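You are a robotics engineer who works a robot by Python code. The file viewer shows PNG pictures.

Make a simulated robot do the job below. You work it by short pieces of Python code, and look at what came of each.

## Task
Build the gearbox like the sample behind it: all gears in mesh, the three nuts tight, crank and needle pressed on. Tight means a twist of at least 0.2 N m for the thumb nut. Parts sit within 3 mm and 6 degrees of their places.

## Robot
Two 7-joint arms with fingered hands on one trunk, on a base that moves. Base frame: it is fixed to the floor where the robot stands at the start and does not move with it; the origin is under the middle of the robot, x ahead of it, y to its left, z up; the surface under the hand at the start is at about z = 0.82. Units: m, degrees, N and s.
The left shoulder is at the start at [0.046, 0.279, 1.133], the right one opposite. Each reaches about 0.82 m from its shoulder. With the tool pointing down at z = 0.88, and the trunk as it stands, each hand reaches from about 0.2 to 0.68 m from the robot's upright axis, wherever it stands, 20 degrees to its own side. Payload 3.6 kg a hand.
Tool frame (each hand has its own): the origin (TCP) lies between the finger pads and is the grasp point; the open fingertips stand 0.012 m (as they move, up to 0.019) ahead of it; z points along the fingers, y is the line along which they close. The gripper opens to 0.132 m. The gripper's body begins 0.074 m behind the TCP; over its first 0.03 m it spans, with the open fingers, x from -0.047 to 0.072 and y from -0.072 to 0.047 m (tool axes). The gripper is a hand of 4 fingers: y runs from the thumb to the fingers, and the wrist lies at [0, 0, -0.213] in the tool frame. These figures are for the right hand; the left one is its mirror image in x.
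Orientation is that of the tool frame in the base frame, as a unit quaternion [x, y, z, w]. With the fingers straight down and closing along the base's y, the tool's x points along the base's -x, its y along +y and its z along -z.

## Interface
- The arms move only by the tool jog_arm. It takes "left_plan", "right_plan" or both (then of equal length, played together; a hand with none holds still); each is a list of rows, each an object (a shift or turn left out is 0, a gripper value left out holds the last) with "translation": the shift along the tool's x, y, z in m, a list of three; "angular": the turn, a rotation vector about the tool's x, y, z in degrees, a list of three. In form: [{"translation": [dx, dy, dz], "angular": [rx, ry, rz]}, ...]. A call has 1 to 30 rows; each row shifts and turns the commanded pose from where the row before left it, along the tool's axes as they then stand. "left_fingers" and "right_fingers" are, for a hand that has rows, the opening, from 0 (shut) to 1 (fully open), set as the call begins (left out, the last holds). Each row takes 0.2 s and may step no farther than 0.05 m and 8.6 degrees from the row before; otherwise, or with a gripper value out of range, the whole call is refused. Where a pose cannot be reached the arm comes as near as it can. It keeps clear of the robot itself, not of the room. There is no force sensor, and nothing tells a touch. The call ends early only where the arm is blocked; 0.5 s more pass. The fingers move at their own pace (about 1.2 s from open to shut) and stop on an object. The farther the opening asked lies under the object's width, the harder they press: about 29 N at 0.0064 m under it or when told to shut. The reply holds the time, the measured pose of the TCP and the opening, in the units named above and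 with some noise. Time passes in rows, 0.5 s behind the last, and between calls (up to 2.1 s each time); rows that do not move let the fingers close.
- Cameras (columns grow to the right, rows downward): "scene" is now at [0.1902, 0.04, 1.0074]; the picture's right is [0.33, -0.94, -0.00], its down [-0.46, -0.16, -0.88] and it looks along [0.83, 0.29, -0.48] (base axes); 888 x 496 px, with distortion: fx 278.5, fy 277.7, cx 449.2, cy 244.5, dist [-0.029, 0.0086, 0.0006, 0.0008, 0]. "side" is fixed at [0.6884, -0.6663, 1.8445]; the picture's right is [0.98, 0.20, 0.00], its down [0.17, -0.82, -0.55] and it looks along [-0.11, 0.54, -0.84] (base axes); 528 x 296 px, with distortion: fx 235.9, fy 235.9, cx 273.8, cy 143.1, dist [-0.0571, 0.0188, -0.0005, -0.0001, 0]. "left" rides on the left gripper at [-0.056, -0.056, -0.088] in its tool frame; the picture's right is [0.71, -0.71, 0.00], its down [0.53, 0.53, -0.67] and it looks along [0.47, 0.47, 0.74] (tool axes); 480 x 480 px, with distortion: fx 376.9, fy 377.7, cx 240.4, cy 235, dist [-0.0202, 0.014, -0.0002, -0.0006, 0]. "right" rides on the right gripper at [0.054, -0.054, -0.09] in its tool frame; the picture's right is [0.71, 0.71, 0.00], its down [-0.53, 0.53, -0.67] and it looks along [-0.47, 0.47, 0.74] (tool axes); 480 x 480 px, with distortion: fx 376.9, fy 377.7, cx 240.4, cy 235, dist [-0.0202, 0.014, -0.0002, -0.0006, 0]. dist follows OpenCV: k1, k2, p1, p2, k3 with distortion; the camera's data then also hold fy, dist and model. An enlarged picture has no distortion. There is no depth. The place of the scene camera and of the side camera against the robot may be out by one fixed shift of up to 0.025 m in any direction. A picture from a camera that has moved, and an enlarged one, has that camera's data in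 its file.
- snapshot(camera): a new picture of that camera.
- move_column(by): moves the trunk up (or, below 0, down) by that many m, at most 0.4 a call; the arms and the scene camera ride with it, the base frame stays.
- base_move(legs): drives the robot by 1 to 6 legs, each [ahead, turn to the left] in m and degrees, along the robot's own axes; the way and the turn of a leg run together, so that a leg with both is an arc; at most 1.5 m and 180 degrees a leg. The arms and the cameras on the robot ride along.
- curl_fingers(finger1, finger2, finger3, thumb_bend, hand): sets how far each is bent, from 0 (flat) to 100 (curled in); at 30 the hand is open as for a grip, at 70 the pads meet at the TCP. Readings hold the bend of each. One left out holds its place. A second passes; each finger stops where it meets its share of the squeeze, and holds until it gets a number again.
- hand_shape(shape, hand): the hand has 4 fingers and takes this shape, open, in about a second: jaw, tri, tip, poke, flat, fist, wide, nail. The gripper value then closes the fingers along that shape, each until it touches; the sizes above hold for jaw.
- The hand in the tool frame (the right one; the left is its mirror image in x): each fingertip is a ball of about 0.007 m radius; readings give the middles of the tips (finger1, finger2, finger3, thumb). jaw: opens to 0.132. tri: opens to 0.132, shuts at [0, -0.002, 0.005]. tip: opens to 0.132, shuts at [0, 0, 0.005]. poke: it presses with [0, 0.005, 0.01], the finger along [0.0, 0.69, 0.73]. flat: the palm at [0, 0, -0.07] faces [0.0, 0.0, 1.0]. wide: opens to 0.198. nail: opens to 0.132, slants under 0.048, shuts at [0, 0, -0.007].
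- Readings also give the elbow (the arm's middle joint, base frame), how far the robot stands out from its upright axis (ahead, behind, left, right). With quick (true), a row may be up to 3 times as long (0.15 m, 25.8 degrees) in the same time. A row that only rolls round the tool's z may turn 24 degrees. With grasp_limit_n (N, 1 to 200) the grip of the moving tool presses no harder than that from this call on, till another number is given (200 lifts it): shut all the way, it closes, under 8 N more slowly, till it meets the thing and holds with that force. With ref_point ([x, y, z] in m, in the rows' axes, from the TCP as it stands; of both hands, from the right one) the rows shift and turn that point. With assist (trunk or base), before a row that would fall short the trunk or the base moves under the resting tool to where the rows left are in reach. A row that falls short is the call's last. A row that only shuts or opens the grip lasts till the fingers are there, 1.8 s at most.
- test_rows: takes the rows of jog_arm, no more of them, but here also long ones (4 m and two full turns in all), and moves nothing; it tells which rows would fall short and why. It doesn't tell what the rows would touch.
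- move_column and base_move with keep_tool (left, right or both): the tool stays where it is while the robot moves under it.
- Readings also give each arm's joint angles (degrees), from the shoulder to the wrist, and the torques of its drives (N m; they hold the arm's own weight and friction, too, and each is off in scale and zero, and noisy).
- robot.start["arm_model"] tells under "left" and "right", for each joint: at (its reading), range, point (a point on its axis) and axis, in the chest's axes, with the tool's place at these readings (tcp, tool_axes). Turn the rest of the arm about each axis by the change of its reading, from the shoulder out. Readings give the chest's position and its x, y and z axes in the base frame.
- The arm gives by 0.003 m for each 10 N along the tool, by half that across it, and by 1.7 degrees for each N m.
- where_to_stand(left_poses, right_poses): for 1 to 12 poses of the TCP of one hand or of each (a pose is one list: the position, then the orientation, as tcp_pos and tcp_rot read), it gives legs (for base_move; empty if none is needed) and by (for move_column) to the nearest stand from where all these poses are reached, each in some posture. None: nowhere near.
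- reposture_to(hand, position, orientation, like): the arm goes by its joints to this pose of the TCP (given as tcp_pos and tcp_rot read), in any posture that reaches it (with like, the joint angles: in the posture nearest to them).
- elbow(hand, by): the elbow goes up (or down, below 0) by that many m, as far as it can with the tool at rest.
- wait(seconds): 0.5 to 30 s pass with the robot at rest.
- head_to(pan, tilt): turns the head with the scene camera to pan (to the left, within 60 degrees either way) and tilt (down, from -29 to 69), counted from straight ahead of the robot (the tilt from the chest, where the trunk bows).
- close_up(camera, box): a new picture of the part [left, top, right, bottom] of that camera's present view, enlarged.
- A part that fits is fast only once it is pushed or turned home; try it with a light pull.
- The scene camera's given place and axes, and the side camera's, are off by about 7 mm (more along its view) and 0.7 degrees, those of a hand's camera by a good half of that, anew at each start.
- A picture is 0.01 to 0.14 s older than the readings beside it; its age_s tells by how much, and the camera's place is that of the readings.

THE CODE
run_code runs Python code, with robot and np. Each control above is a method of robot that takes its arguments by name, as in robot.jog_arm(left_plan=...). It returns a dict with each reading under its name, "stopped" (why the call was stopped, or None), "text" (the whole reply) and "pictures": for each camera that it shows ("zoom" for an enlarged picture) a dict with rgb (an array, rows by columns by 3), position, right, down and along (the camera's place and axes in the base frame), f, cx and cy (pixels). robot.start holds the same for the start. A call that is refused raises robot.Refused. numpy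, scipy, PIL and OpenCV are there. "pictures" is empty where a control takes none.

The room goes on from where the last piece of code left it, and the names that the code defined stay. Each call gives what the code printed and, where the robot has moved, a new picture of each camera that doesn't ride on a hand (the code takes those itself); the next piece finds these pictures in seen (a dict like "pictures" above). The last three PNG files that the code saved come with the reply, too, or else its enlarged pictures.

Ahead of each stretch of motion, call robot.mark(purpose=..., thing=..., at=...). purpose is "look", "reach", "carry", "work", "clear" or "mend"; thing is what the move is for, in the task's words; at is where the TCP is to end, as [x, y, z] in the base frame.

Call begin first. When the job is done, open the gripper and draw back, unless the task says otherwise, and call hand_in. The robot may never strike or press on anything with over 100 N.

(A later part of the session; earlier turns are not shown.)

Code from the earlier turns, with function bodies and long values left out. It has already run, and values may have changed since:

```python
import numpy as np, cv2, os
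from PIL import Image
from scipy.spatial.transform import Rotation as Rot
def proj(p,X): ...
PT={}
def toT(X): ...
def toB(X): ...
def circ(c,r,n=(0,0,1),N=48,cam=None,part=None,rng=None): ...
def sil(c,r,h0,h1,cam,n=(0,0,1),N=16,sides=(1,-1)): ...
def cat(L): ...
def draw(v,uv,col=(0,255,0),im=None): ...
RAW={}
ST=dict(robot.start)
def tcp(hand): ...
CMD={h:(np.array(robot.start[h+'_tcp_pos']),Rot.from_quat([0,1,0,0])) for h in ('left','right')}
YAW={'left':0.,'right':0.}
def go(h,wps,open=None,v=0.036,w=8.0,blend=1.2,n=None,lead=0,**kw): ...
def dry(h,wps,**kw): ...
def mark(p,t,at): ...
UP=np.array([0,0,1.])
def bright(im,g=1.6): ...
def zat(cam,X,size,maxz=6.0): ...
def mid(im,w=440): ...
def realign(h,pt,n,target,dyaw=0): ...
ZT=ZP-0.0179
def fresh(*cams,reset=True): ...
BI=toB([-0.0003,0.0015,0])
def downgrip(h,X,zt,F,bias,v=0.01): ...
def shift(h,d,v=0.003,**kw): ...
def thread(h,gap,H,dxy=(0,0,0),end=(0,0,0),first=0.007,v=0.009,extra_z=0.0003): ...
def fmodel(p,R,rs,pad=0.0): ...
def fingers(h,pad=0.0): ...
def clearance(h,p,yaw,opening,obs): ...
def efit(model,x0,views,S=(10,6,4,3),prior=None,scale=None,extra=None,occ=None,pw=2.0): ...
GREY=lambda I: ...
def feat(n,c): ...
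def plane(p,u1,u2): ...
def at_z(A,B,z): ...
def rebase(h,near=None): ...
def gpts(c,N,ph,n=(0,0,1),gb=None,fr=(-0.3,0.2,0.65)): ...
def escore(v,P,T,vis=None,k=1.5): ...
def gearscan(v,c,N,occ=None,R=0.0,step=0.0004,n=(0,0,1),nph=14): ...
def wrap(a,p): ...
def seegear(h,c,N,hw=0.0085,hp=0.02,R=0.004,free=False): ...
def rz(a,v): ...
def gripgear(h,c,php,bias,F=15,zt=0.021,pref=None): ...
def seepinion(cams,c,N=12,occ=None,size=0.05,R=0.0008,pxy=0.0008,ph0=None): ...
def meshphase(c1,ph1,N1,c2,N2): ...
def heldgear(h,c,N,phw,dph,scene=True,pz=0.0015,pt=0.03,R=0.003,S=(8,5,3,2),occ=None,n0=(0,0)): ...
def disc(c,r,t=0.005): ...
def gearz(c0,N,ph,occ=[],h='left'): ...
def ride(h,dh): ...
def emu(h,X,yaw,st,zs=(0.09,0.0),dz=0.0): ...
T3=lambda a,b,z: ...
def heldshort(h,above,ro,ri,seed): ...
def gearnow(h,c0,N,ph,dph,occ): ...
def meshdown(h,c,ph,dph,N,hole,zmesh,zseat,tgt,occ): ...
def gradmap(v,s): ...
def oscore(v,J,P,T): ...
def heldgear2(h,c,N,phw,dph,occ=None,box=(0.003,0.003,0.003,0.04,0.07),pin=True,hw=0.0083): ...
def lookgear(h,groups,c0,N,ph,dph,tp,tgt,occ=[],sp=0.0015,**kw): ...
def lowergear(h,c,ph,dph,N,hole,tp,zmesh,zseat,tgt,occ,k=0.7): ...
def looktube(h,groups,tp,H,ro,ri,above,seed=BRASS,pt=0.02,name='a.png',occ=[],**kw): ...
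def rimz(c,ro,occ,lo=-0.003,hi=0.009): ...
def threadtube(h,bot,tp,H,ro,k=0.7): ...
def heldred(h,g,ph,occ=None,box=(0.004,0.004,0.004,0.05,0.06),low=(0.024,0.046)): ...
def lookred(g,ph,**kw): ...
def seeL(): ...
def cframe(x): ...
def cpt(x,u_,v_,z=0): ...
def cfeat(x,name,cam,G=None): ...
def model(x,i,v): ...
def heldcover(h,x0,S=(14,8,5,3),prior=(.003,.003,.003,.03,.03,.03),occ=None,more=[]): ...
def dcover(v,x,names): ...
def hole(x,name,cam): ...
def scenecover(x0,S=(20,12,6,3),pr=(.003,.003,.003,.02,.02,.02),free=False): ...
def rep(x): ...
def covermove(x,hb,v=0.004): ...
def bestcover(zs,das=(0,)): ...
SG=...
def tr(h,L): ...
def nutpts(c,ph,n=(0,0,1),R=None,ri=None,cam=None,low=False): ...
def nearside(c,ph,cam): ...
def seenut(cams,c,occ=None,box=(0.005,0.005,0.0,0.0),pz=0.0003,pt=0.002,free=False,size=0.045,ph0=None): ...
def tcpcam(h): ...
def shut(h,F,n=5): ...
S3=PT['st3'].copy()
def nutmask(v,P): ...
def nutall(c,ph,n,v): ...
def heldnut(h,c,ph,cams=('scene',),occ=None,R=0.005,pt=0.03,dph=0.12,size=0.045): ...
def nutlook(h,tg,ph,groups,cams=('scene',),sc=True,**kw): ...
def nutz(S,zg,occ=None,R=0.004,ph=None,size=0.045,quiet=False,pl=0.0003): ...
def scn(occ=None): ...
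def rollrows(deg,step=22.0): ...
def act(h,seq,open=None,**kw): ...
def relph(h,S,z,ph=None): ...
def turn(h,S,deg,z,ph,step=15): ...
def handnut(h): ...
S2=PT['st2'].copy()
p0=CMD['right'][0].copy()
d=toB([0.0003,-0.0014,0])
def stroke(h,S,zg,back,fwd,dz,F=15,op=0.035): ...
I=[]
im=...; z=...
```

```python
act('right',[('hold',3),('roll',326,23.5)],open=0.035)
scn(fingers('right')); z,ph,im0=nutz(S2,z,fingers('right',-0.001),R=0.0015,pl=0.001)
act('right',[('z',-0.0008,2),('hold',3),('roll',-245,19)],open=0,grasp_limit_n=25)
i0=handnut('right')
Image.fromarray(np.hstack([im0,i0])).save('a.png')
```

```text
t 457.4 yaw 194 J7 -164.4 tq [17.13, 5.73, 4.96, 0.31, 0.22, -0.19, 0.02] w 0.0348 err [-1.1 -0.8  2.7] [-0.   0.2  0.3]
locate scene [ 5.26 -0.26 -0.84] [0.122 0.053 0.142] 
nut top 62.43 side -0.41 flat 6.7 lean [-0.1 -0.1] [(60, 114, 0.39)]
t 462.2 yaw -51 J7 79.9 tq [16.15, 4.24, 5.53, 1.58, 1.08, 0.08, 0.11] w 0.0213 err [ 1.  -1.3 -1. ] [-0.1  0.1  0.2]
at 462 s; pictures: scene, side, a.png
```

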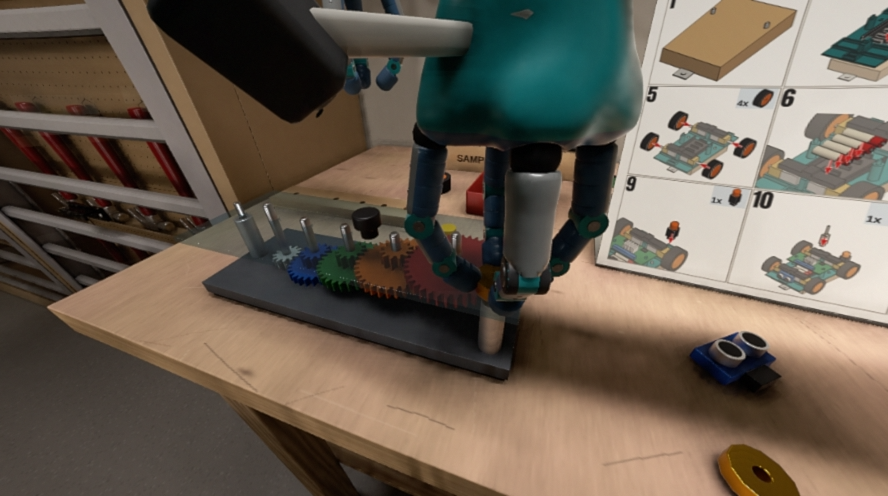

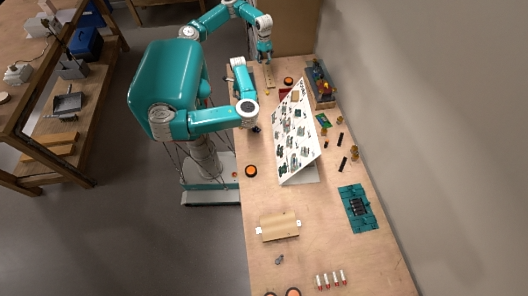

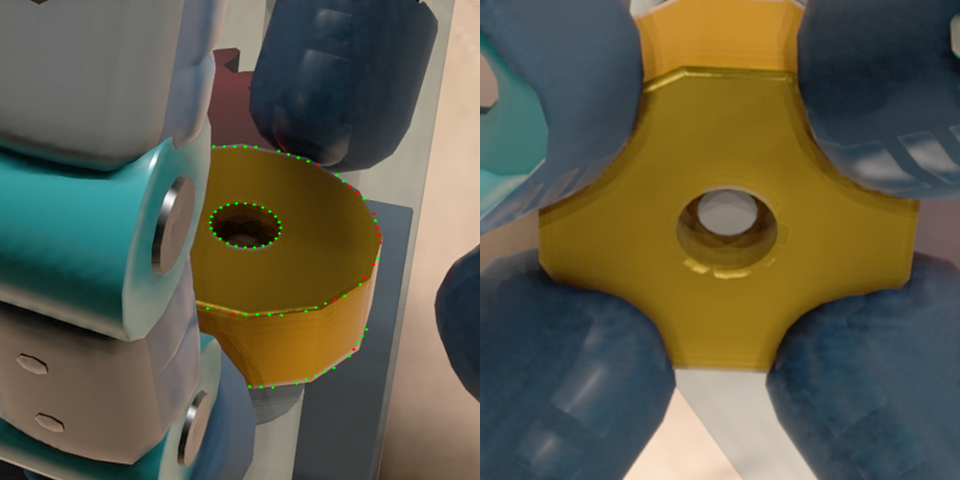

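```python
act('right',[('roll',-45,9)])
i1=handnut('right')
Image.fromarray(np.hstack([i0,i1])).save('a.png')
```

```text
t 463.9 yaw -96 J7 124.7 tq [17.49, 4.37, 6.98, 1.4, 0.25, 0.27, 0.03] w 0.0211 err [ 2.1 -1.5  0.5] [-0.1  0.4  0.2]
at 464 s; pictures: scene, side, a.png
```

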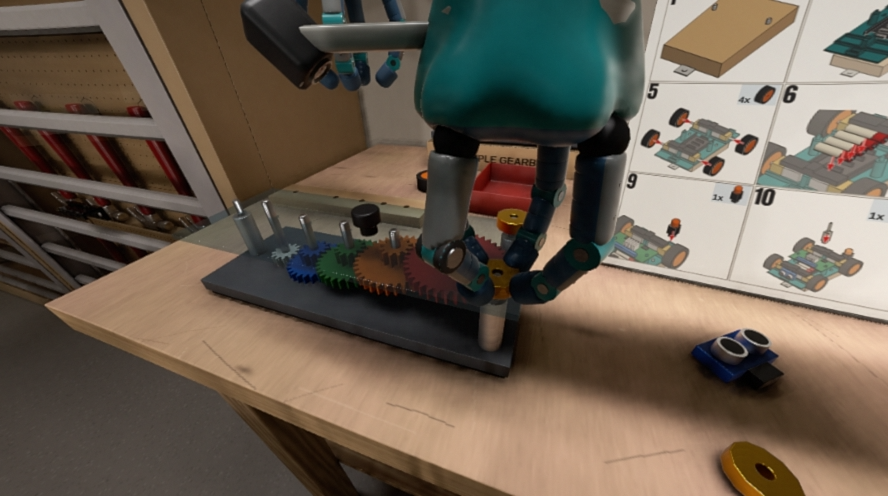

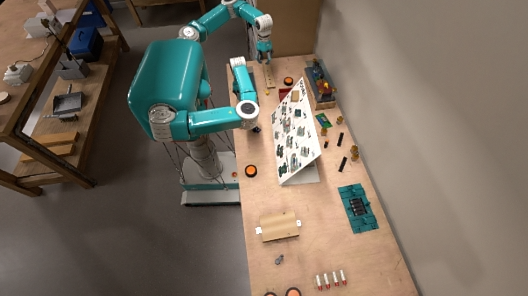

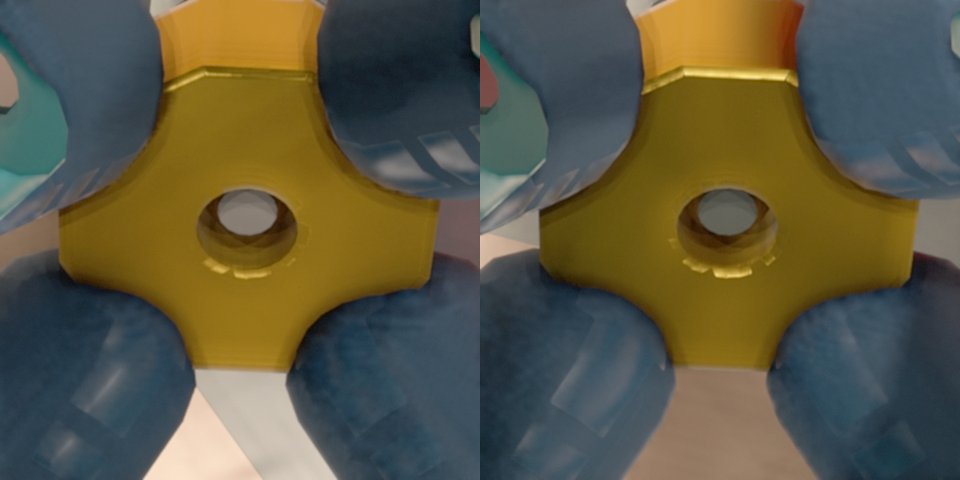

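```python
i0=i1
act('right',[('roll',-40,9)])
i1=handnut('right')
Image.fromarray(np.hstack([i0,i1])).save('a.png')
```

```text
t 465.6 yaw -136 J7 164.5 tq [17.97, 5.76, 7.09, 0.7, -0.6, -0.1, 0.06] w 0.0214 err [ 0.7 -2.  -0.6] [-0.1  0.6  0.2]
at 466 s; pictures: scene, side, a.png
```

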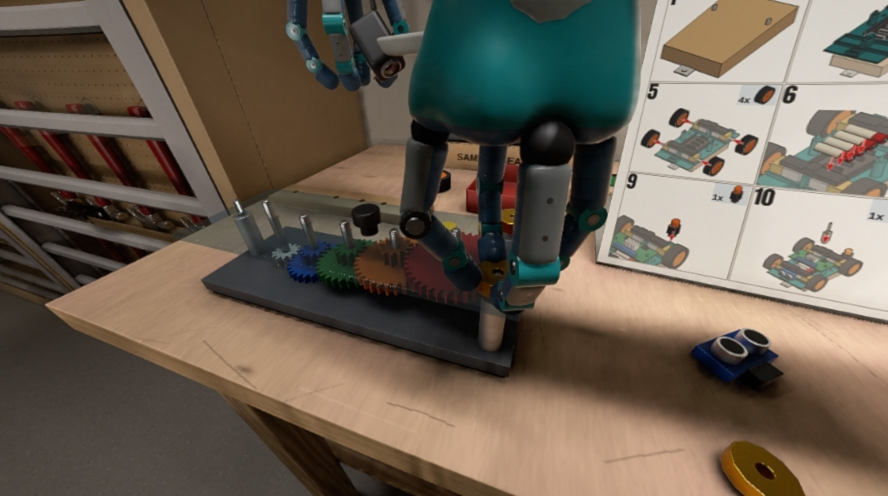

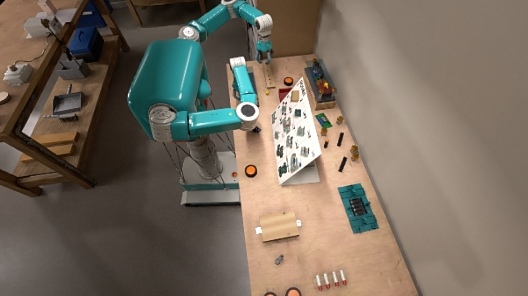

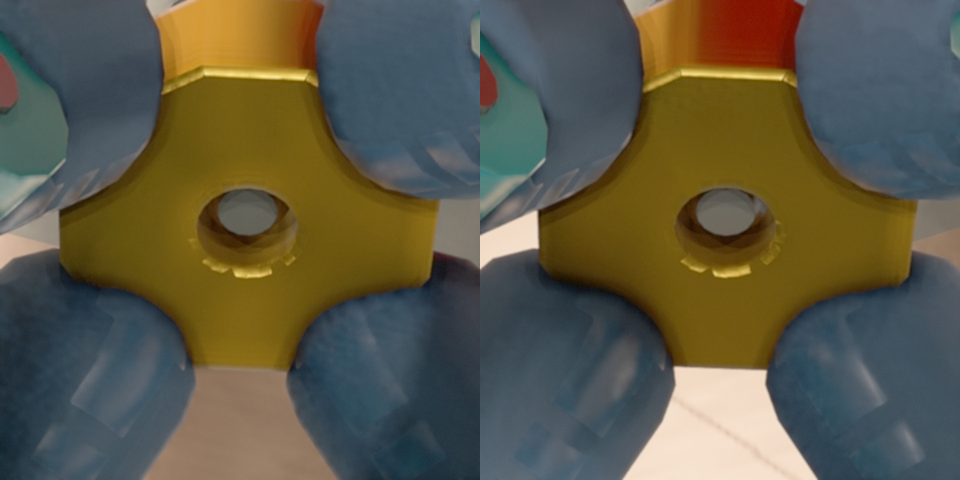

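```python
act('right',[('hold',3),('roll',196,23.5)],open=0.035)
scn(fingers('right')); z,ph,im0=nutz(S2,0.0615,fingers('right',-0.001),R=0.0015,pl=0.001)
act('right',[('z',-0.001,2),('hold',3),('roll',-40,9)],open=0,grasp_limit_n=25)
i0=handnut('right')
Image.fromarray(np.hstack([im0,i0])).save('a.png')
```

```text
t 469.4 yaw 60 J7 -30.4 tq [17.02, 6.49, 5.73, 1.01, 0.25, -0.2, 0.01] w 0.0357 err [ 0.6 -1.5 -0.4] [-0.1  0.   0.1]
locate scene [ 5.44 -0.27 -0.58] [0.108 0.126 0.117] 
nut top 61.62 side -0.49 flat 13.8 lean [0.1 0.4] [(84, 114, 0.54)]
t 472.4 yaw 20 J7 9.6 tq [18.2, 6.81, 5.91, 0.16, -0.7, -0.25, 0.04] w 0.0218 err [-1.3  1.2 -0. ] [-0.1  0.   0. ]
at 472 s; pictures: scene, side, a.png
```

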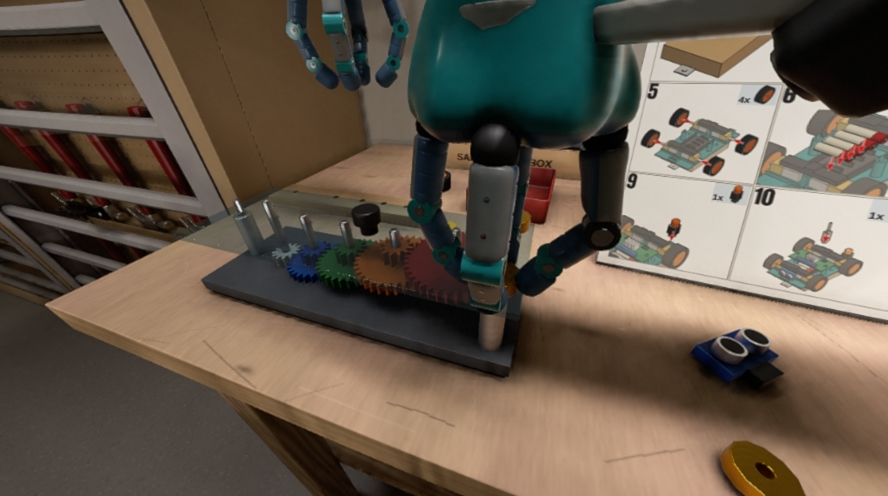

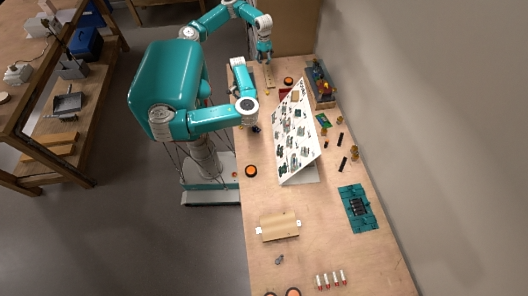

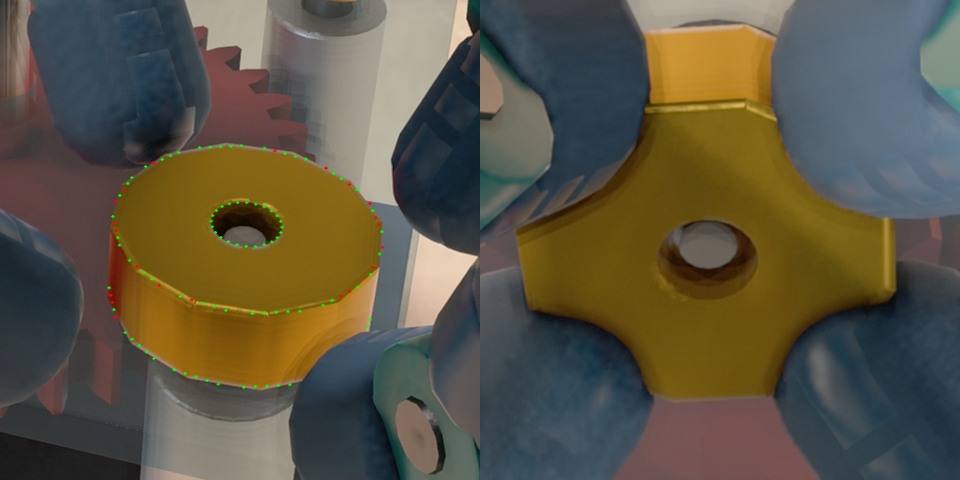

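```python
def tighten(h,maxJ=163,sgn=1,zero=0.05,goal=0.42,step=45):
    I=[handnut(h)]
    while True:
        tq=sgn*ST[h+'_joint torques'][6]-zero; room=maxJ-abs(ST[h+'_joint angles'][6]) if sgn*ST[h+'_joint angles'][6]>0 else 160
        if tq>goal-0.07: break
        d=min(step if tq<0.1 else max(10,(goal-tq)/0.008),step,room)
        if d<8: print('wrist at its end'); break
        act(h,[('roll',-d,9)]); I.append(handnut(h))
        if len(I)>6: break
    Image.fromarray(np.hstack([cv2.resize(i,(300,300)) for i in I[-5:]])).save('a.png')
tighten('right')
```

```text
t 473.9 yaw -25 J7 54.2 tq [17.74, 6.46, 5.08, 0.22, -0.01, -0.63, 0.09] w 0.0218 err [ 0.4  0.3 -0.8] [-0.   0.3  0. ]
t 475.5 yaw -70 J7 99.0 tq [17.62, 6.75, 5.68, 1.43, 0.67, -0.71, 0.19] w 0.0216 err [ 1.   0.6 -0.7] [0.  0.2 0.1]
t 477.0 yaw -105 J7 133.0 tq [16.97, 5.88, 5.81, 1.32, 0.67, -0.55, 0.35] w 0.0216 err [1.8 0.9 0.4] [-0.4  0.2  0.7]
t 478.1 yaw -120 J7 148.2 tq [15.69, 4.49, 5.65, 2.39, 1.51, -0.5, 0.32] w 0.0214 err [ 3.5  0.6 -0. ] [0.2 0.2 0.5]
t 479.2 yaw -135 J7 163.1 tq [16.9, 3.34, 6.06, 2.01, 0.92, -0.08, 0.24] w 0.0214 err [ 1.5 -0.1  0.2] [0.2 0.3 0. ]
wrist at its end
at 479 s; pictures: scene, side, a.png
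```

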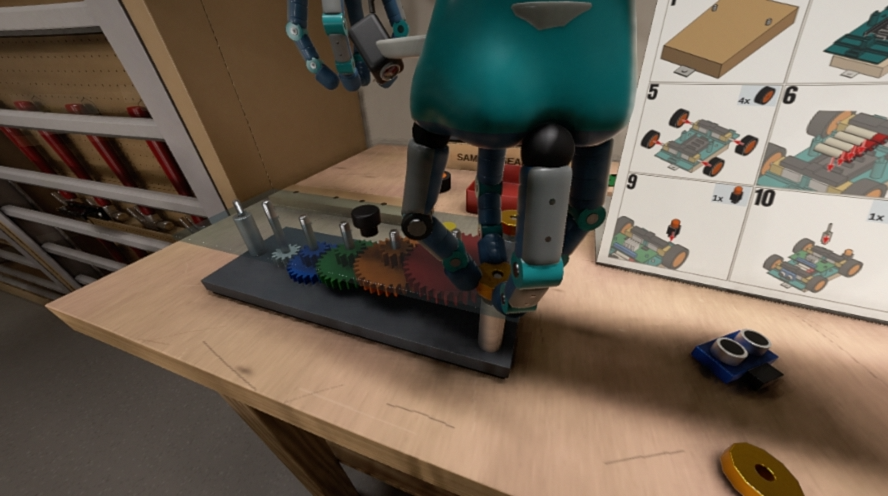

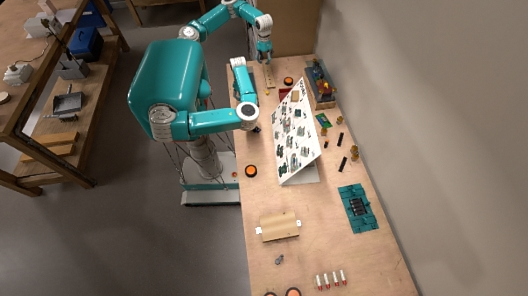

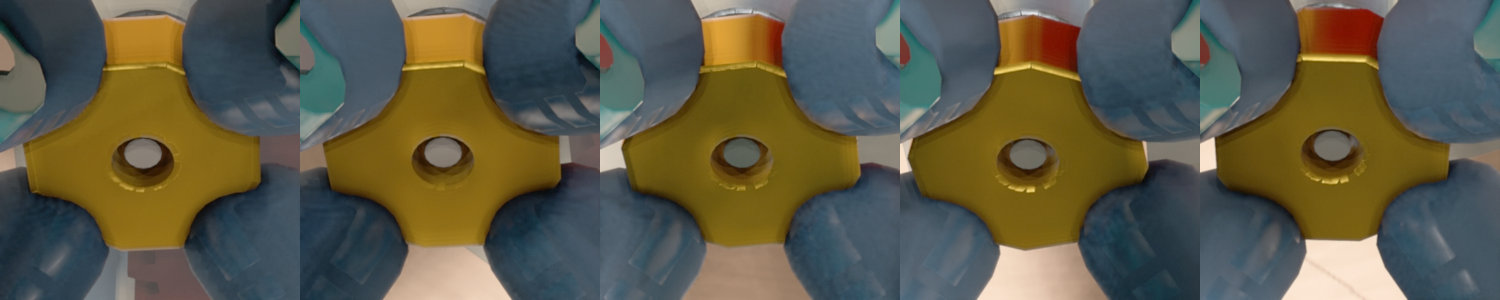

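```python
act('right',[('hold',3),('roll',103,23.5)],open=0.035)
scn(fingers('right')); z,ph,im0=nutz(S2,0.0613,fingers('right',-0.001),R=0.0015,pl=0.001)
print('fingers off the flats by',(YAW['right']-np.degrees(ph)+15)%30-15)
act('right',[('z',-0.0012,2),('hold',4)],open=0,grasp_limit_n=200)
print(ST['right_fingertips'])
i0=handnut('right')
act('right',[('roll',-18,6)])
i1=handnut('right')
scn(fingers('right')); z2,ph2,im1=nutz(S2,0.0613,fingers('right',-0.001),R=0.0015,pl=0.001)
Image.fromarray(np.hstack([im0,i0,i1])).save('a.png')
```

```text
t 482.3 yaw -32 J7 60.7 tq [17.06, 4.66, 5.27, 0.57, 0.35, -0.21, -0.02] w 0.0352 err [-0.4 -1.4  1.7] [-0.2  0.2  0.6]
locate scene [ 5.19  0.16 -0.41] [0.046 0.113 0.098] 
nut top 61.46 side -0.47 flat 28.4 lean [ 0.5 -0.1] [(92, 109, 0.39)]
fingers off the flats by -0.4354879145912207
t 484.0 yaw -32 J7 61.1 tq [18.28, 8.03, 6.12, -0.06, -0.96, -0.37, 0.07] w 0.022 err [-3.3  0.1  0.4] [-0.2  0.2  0.6]
[[0.0135, -0.0003, 0.0034], [-0.0002, 0.0187, 0.004], [-0.0164, 0.0003, 0.0044], [0.0002, -0.0129, 0.0034]]
t 485.3 yaw -50 J7 78.6 tq [17.72, 7.63, 5.31, 0.22, -0.17, -0.48, 0.37] w 0.0217 err [-1.5  0.8  0.5] [-0.   0.2  0.8]
locate scene [ 5.33 -0.72 -1.12] [0.203 0.051 0.198] 
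nut top 61.02 side -0.33 flat 0.2 lean [-0.4 -0.2] [(18, 114, 0.69)]
at 485 s; pictures: scene, side, a.png
```

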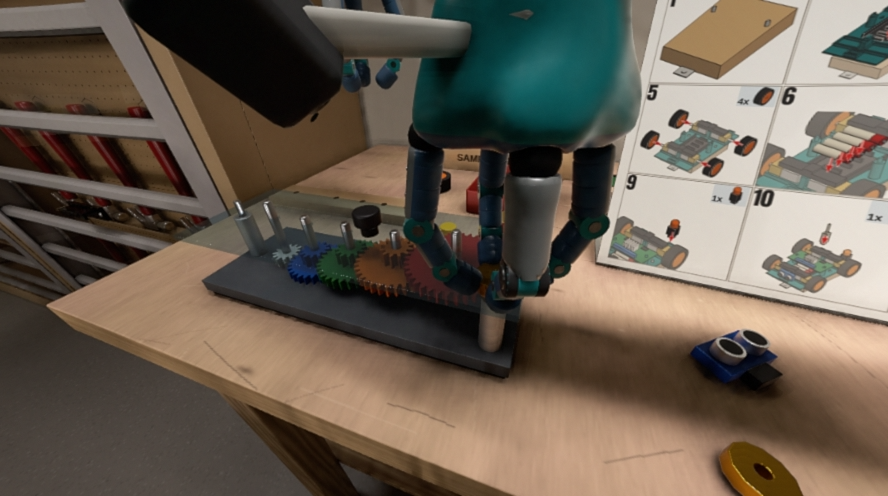

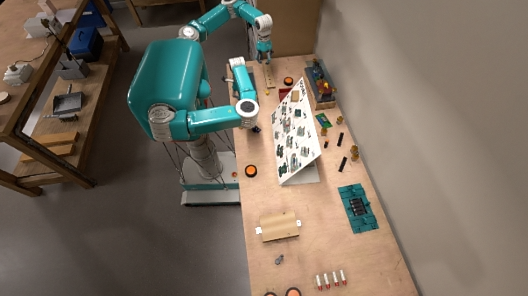

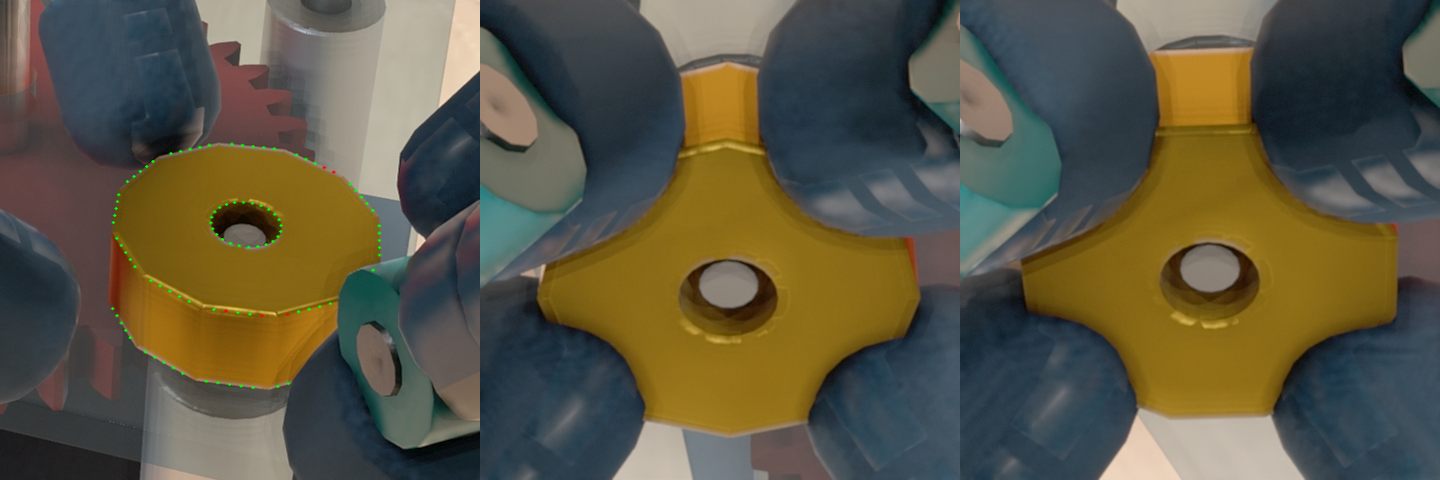

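```python
p0=CMD['right'][0].copy()
park=toB([0.40,-0.60,0.96])
wps=[(p0+UP*0.022,None,None,0.014),(toB([0.41,-0.05,0.95]),-45,(0,0),0.034),(toB([0.41,-0.35,0.96]),-35,None,0.04),(park,-25,None,0.04)]
print(dry('right',wps))
mark('clear','thumb nut',park)
go('right',wps,open=0.038,lead=3,v=0.04)
X=PT['nutA'].copy()
wl=[(toB([0.45,0.10,0.97]),140,(0,0),0.036),(toB([0.365,-0.075,0.93]),150,None,0.032),(np.r_[X[:2],0.861]+toB([-0.002,0,0]),None,None,0.018)]
print(dry('left',wl)); print(dry('left',wl+[(np.r_[X[:2],0.834],None,None,0.02)]))
scn(fingers('left')); z2,ph2,im1=nutz(S2,0.0613,None,R=0.0015,pl=0.001); z3,ph3,im2=nutz(S3,0.0613,None,R=0.0015,pl=0.001)
t,ph,n,ims=seenut(['scene'],X,box=(0.004,0.004,0,0))
Image.fromarray(np.hstack([im1,im2]+ims)).save('a.png')
```

```text
every row is in reach
right t 491.3 T [ 0.4  -0.6   0.96] yaw -25.0 err mm [3.2 0.2 0.2] deg [0.19 0.31 0.18] w 0.0379 q [49.3, 96.8, -47.8, 91.2, 100.1, -87.5, -42.4]
every row is in reach
every row is in reach
locate scene [ 5.4  -0.54 -1.17] [0.191 0.045 0.17 ] 
nut top 61.06 side -0.51 flat 29.3 lean [ 0.5 -0.2] [(103, 109, 0.34)]
nut top 61.42 side -0.31 flat 22.8 lean [ 0.4 -0.5] [(101, 109, 0.36)]
nut [(62, 84, 0.26)] T [ 0.3604 -0.0834  0.8326] over plate -5.13 flat az 11.4 lean [ 0.01 -0.03]
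at 491 s; pictures: scene, side, a.png
```

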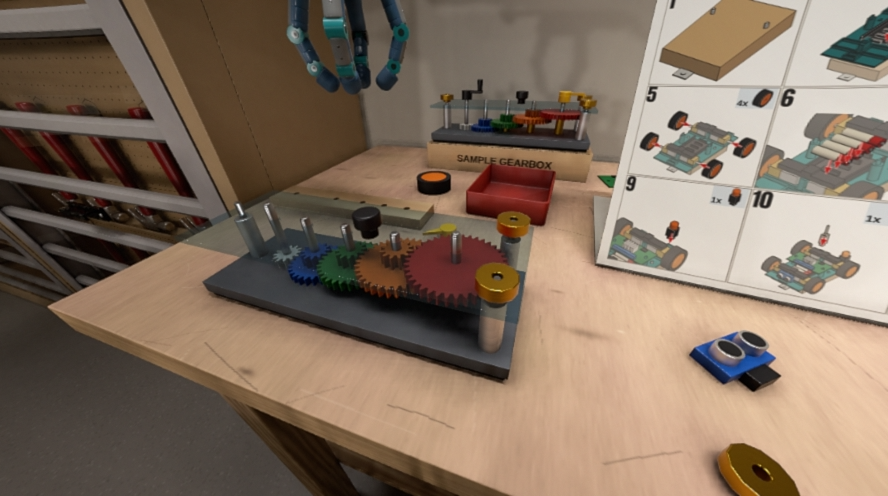

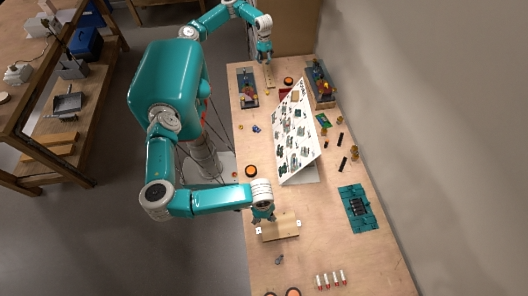

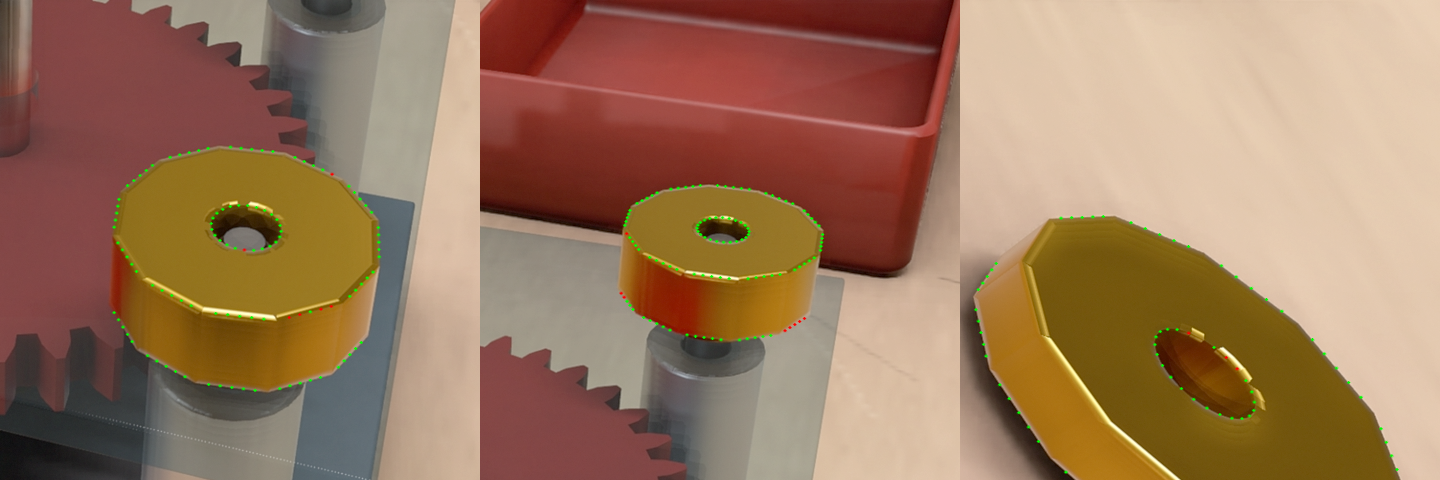

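```python
X=t.copy(); X[2]=0.8327
wl=[(toB([0.45,0.10,0.97]),137,(0,0),0.036),(toB([0.365,-0.07,0.93]),134,None,0.032),(np.r_[X[:2],0.861]+toB([-0.002,0,0]),131.4,None,0.018)]
print(dry('left',wl+[(np.r_[X[:2],0.834],None,None,0.02)]))
print(clearance('left',np.r_[X[:2],0.834],131.4,0.042,{'s1':(toB([.416,-.112,0]),0.003,0.835),'s2':(toB([.436,-.084,0]),0.004,0.83),'s3':(toB([.445,-.11,0]),0.02,0.845),'n2':(S2,0.013,0.9),'cover':(toB([.39,.056,0]),0.02,0.887)}))
mark('reach','thumb nut',np.r_[X[:2],0.8355])
go('left',wl,open=0.042)
fresh('left')
t,ph,n,ims=seenut(['left'],X,occ=fingers('left',0.002))
print(toT(t-tcp('left')[0])*1000,toT(t-tcpcam('left'))*1000)
Image.fromarray(np.hstack([RAW['left']['rgb']]+ims)).save('a.png')
```

```text
every row is in reach
{'s1': np.float64(31.2), 's2': np.float64(28.2), 's3': np.float64(30.6), 'n2': np.float64(43.0), 'cover': np.float64(44.8)}
left t 494.9 T [ 0.3584 -0.0834  0.861 ] yaw 131.4 err mm [-0.8 -3.5 -3. ] deg [ 0.15  0.06 -0.43] w 0.041 q [86.2, 10.9, -79.5, 103.6, -98.7, 86.1, 136.6]
nut [(77, 84, 0.33)] T [ 0.3591 -0.0841  0.8324] over plate -5.31 flat az 11.6 lean [-0.   -0.01] 
[  2.6663   2.3389 -25.5849] [  2.2389   1.9357 -25.9815]
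at 495 s; pictures: scene, side, a.png
```

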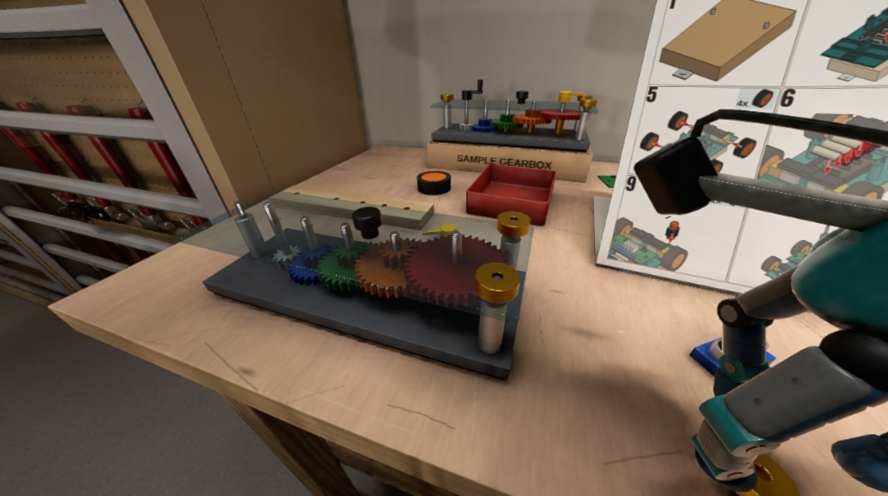

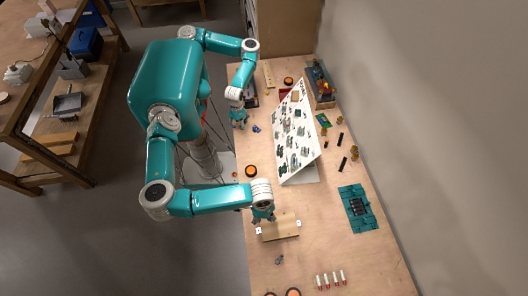

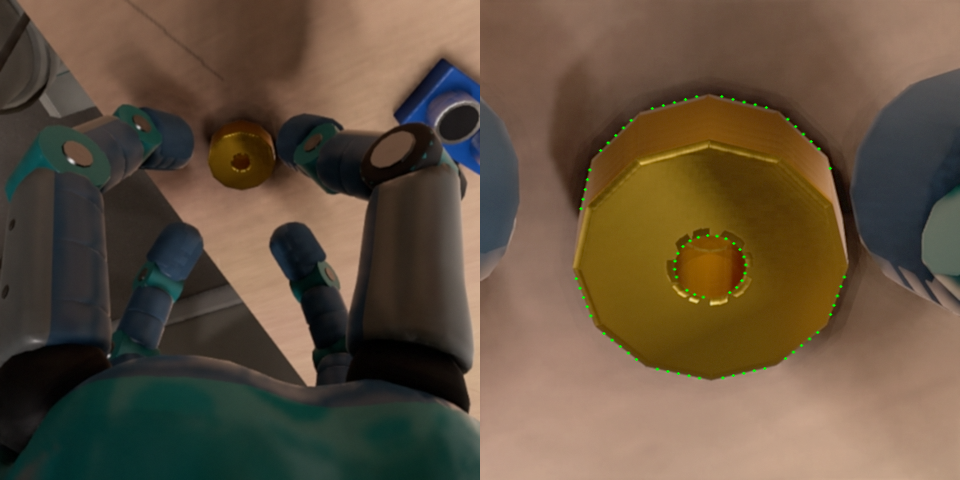

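```python
bias=Rot.from_euler('z',131.4-66.8,degrees=True).apply(BI)
pT=(tcp('left')[0]+tcpcam('left'))/2; d=np.r_[t[:2],ZT+0.0165]-bias-pT; p0=CMD['left'][0].copy(); print(toT(d)*1000)
go('left',[(p0+d*[1,1,0.4],131.6,None,0.01),(p0+d,None,None,0.008)],quiet=True)
shut('left',15)
i0=handnut('left')
S1=PT['st1'].copy(); mark('carry','thumb nut',S1+UP*0.01)
p0=CMD['left'][0].copy()
wps=[(p0+UP*0.025,None,None,0.012),(toB([0.375,-0.06,0.925]),135,None,0.028),(toB([0.40,0.10,0.945]),148,None,0.034),(toB([0.427,0.295,0.945]),165,None,0.034),(S1+UP*0.027+toB([0,0.002,0]),170,None,0.014)]
print(dry('left',wps))
go('left',wps)
print(ST['left_fingertips'])
fresh('left'); scn(fingers('left'))
tg=tcp('left')[0]-UP*0.004
v1=zat('scene',tg-UP*0.015,0.07)
Image.fromarray(np.hstack([i0,bright(RAW['left']['rgb']),mid(bright(v1['rgb']),700)[:480]])).save('a.png')
```

```text
[  3.9363   1.7649 -21.8724]
t 497.8 w 0.0172 [[-0.0151, 0.0005, 0.0048], [-0.0001, 0.0185, 0.0059], [0.0165, 0.0001, 0.0046], [0.0005, -0.0147, 0.0048]]
every row is in reach
left t 502.3 T [0.428  0.3117 0.9246] yaw 170.0 err mm [ 2.5  0.6 -0. ] deg [ 0.11 -0.01 -0.44] w 0.017 q [63.5, 95.4, -62.4, 139.6, -85.7, 79.1, 126.0]
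[[-0.0151, 0.0005, 0.0048], [-0.0001, 0.0177, 0.005], [0.0165, 0.0001, 0.0046], [0.0005, -0.0147, 0.0048]]
locate scene [ 5.85 -0.51 -0.94] [0.188 0.189 0.165]
at 502 s; pictures: scene, side, a.png
```

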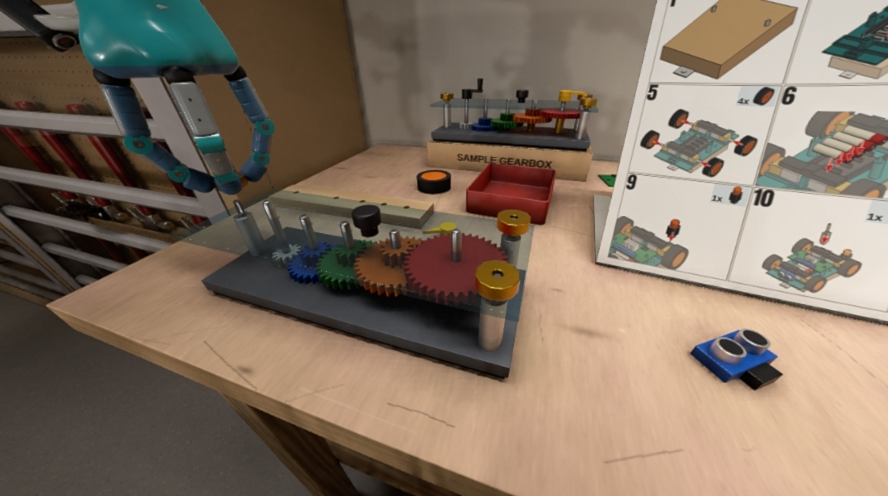

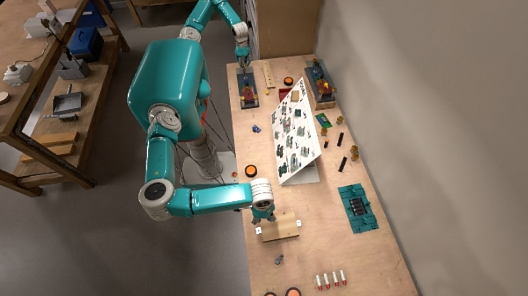

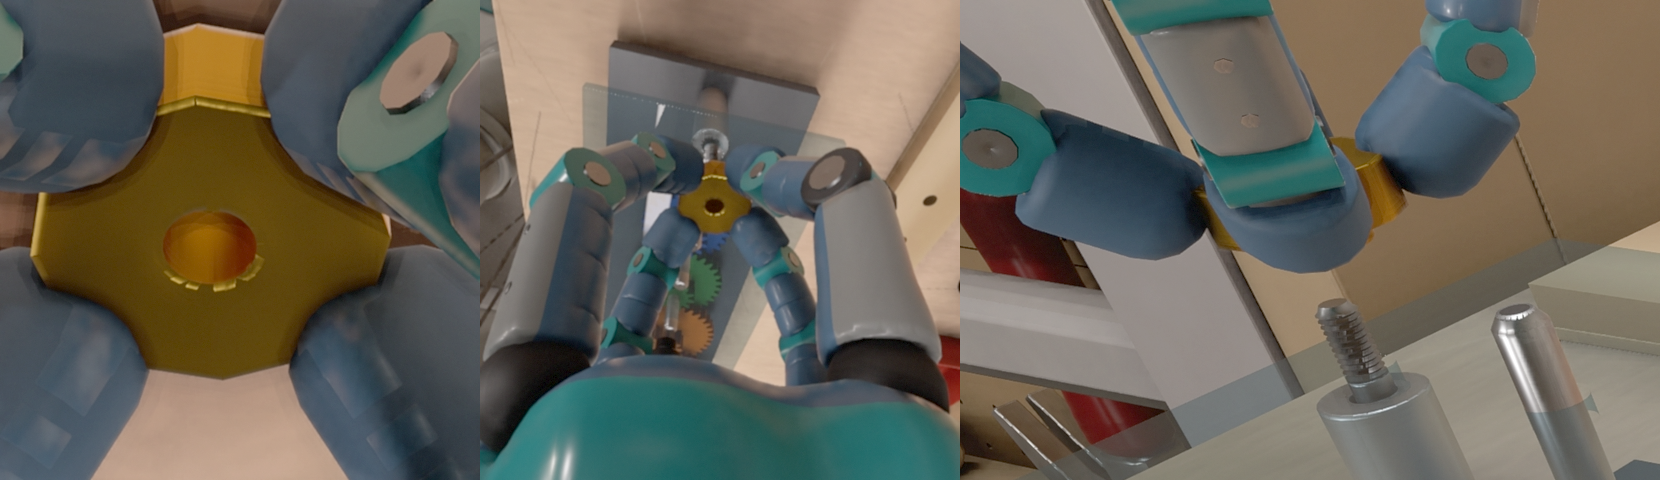

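```python
RG1=[(['SO1','Sst1','Bst1'],),(['eL'],),(['eN'],PT['cNL']*0.9+PT['cNR']*0.1,0.06),(['eF'],PT['cFL']*0.93+PT['cFR']*0.07,0.05)]
t,ph,n=nutlook('left',tg,np.radians(170),RG1)
print(toT(t-n*0.013-S1)*1000)
print(tr('left',[(S1+UP*0.006,y) for y in [180,205,170,140,110,80,50,20,-10,-40,-70,-100,-118]]))
```

```text
locate scene [ 5.85 -0.51 -0.94] [0.188 0.191 0.165] [(40, 100, 0.18), (45, 100, 0.08), (12, 28, 1.52), (28, 28, 0.4), (12, 28, 1.25), (26, 30, 0.36), (21, 30, 0.24)]
locate left [ 0.68  0.5  -0.1 ] [-0.028  0.04  -0.039] [(40, 84, 0.34), (30, 30, 0.1), (16, 100, 0.17), (6, 100, 0.13)]
held nut [(52, 114, 0.71), (22, 109, 0.54)] over plate 82.43 top-tcp [-0.31 -2.83 -4.44] flat az 171.6 lean [ 0.71 -1.45]
[ 2.1147 -0.9052  9.5345]
every row is in reach
at 502 s; pictures: scene, side, a.png
```

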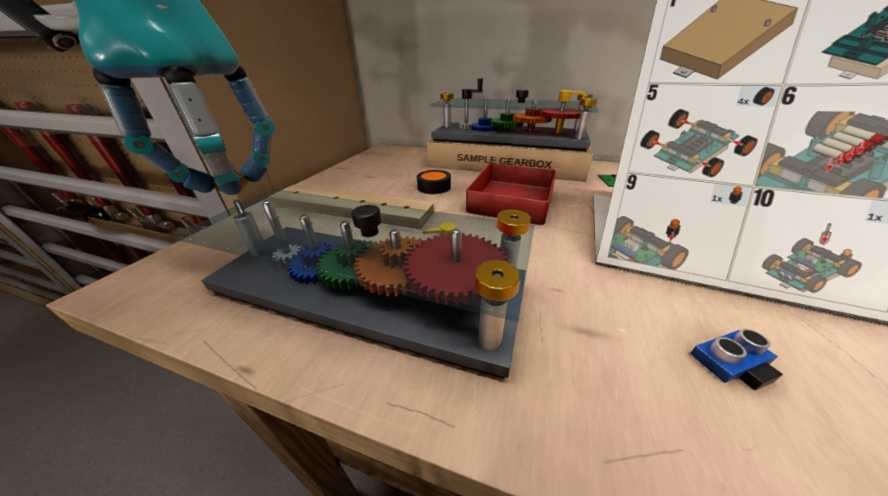

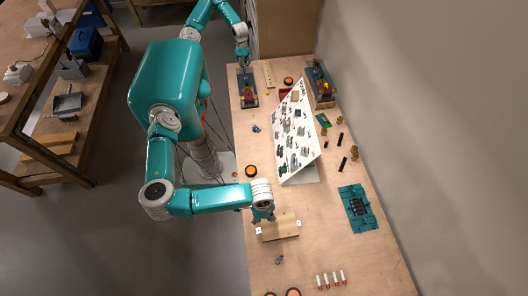

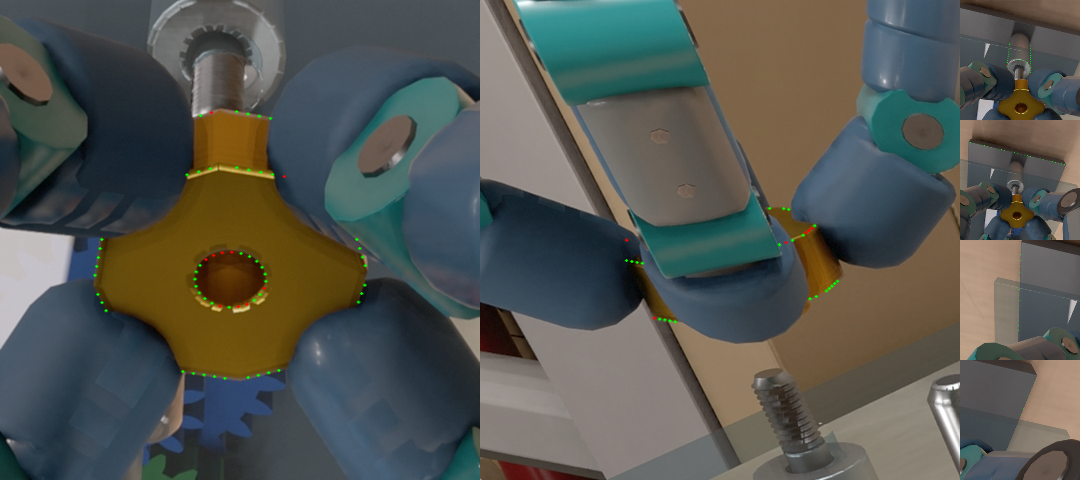

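```python
SG=[SG[0],SG[1],(['Bst1','Pst1'],S1-UP*0.005,0.04),(['SO2'],),SG[5],SG[6],(['eF'],PT['cFL']*0.85+PT['cFR']*0.15,0.04)]
pos,yaw,tilt=realign('left',t-n*0.013,(n+UP)/np.linalg.norm(n+UP),S1+UP*0.0028,33); p0=CMD['left'][0].copy(); print(toT(pos-p0)*1000,np.degrees(tilt))
go('left',[(pos,yaw,tilt,0.003)])
RG1=[(['Bst1'],S1-UP*0.008,0.04),(['eL'],),(['eN'],PT['cNL']*0.9+PT['cNR']*0.1,0.06),(['eF'],PT['cFL']*0.93+PT['cFR']*0.07,0.05)]
t,ph,n=nutlook('left',S1+UP*0.0158,ph+np.radians(33),RG1)
print(toT(t-n*0.013-S1)*1000)
v1=zat('scene',S1+UP*0.006+toB([0,-0.015,0]),0.05); Image.fromarray(bright(v1['rgb'])).save('b.png')
```

```text
[-3.7606  0.883  -6.7649] [-0.1266 -0.7969]
left t 504.2 T [0.4242 0.3126 0.9179] yaw 203.0 err mm [ 3.4 -0.6 -0.8] deg [ 0.13  0.21 -0.27] w 0.017 q [61.5, 95.9, -62.1, 140.6, -87.3, 77.5, 159.6]
locate scene [ 6.14 -0.4  -0.54] [0.181 0.36  0.163] [(40, 100, 0.16), (45, 100, 0.07), (3, 44, 1.68), (28, 28, 0.41), (26, 30, 0.14), (21, 30, 0.09), (37, 100, 0.45)]
locate left [ 0.74 -0.13  0.03] [ 0.001 -0.01  -0.066] [(0, 24, None), (23, 30, 0.3), (24, 100, 0.71), (0, 100, None)]
held nut [(55, 114, 0.39), (45, 114, 0.35)] over plate 75.07 top-tcp [ 1.27 -1.62 -4.3 ] flat az 207.1 lean [0.18 0.08]
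[ 0.3594 -0.605   2.1741]
at 504 s; pictures: scene, side, a.png, b.png
```

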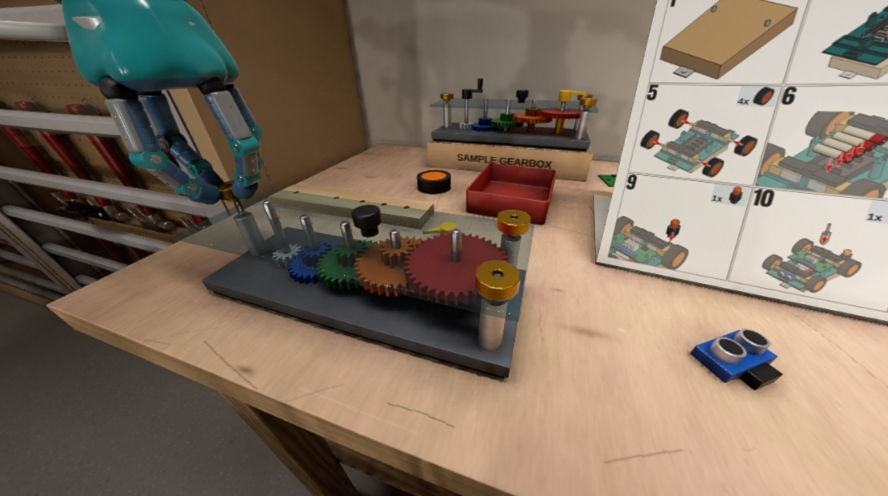

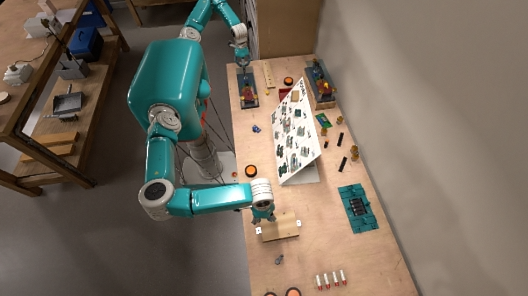

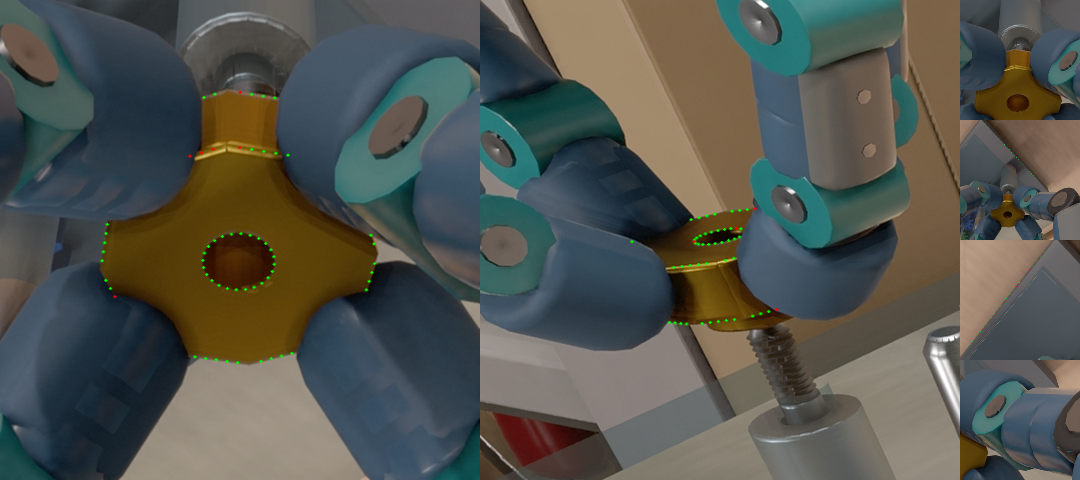

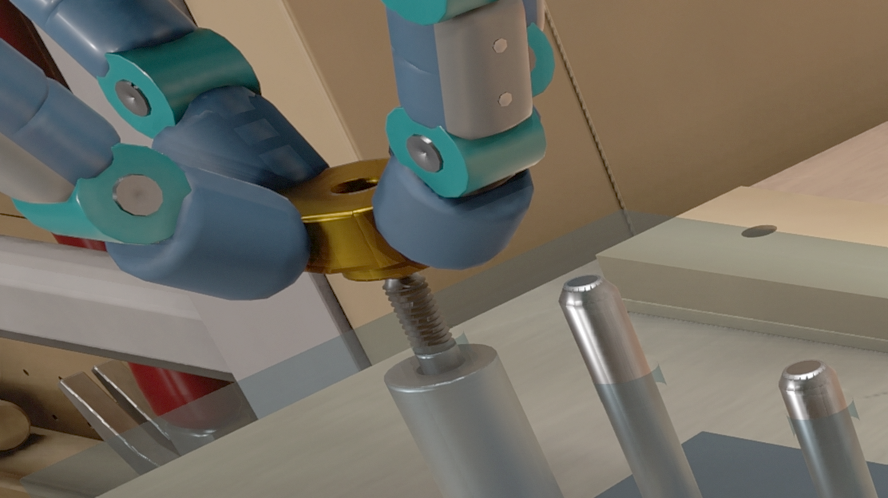

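```python
ims=[]
for cam,sz in (('scene',0.04),('left',0.04)):
    v=zat(cam,S1+UP*0.002,sz)
    P=cat([sil(S1,0.003,-0.001,-0.016,v,N=12),circ(S1-UP*0.016,0.0079,N=40),circ(S1,0.002,N=16),circ(PT['h1']+UP*0.064,0.0027,N=16),sil(PT['h1']+UP*0.064,0.004,-0.002,-0.03,v,N=14)])[0]
    ims.append(draw(v,proj(v,P),im=bright(v['rgb']))[:480])
Image.fromarray(np.hstack(ims)).save('a.png')
```

```text
at 504 s; pictures: a.png
```

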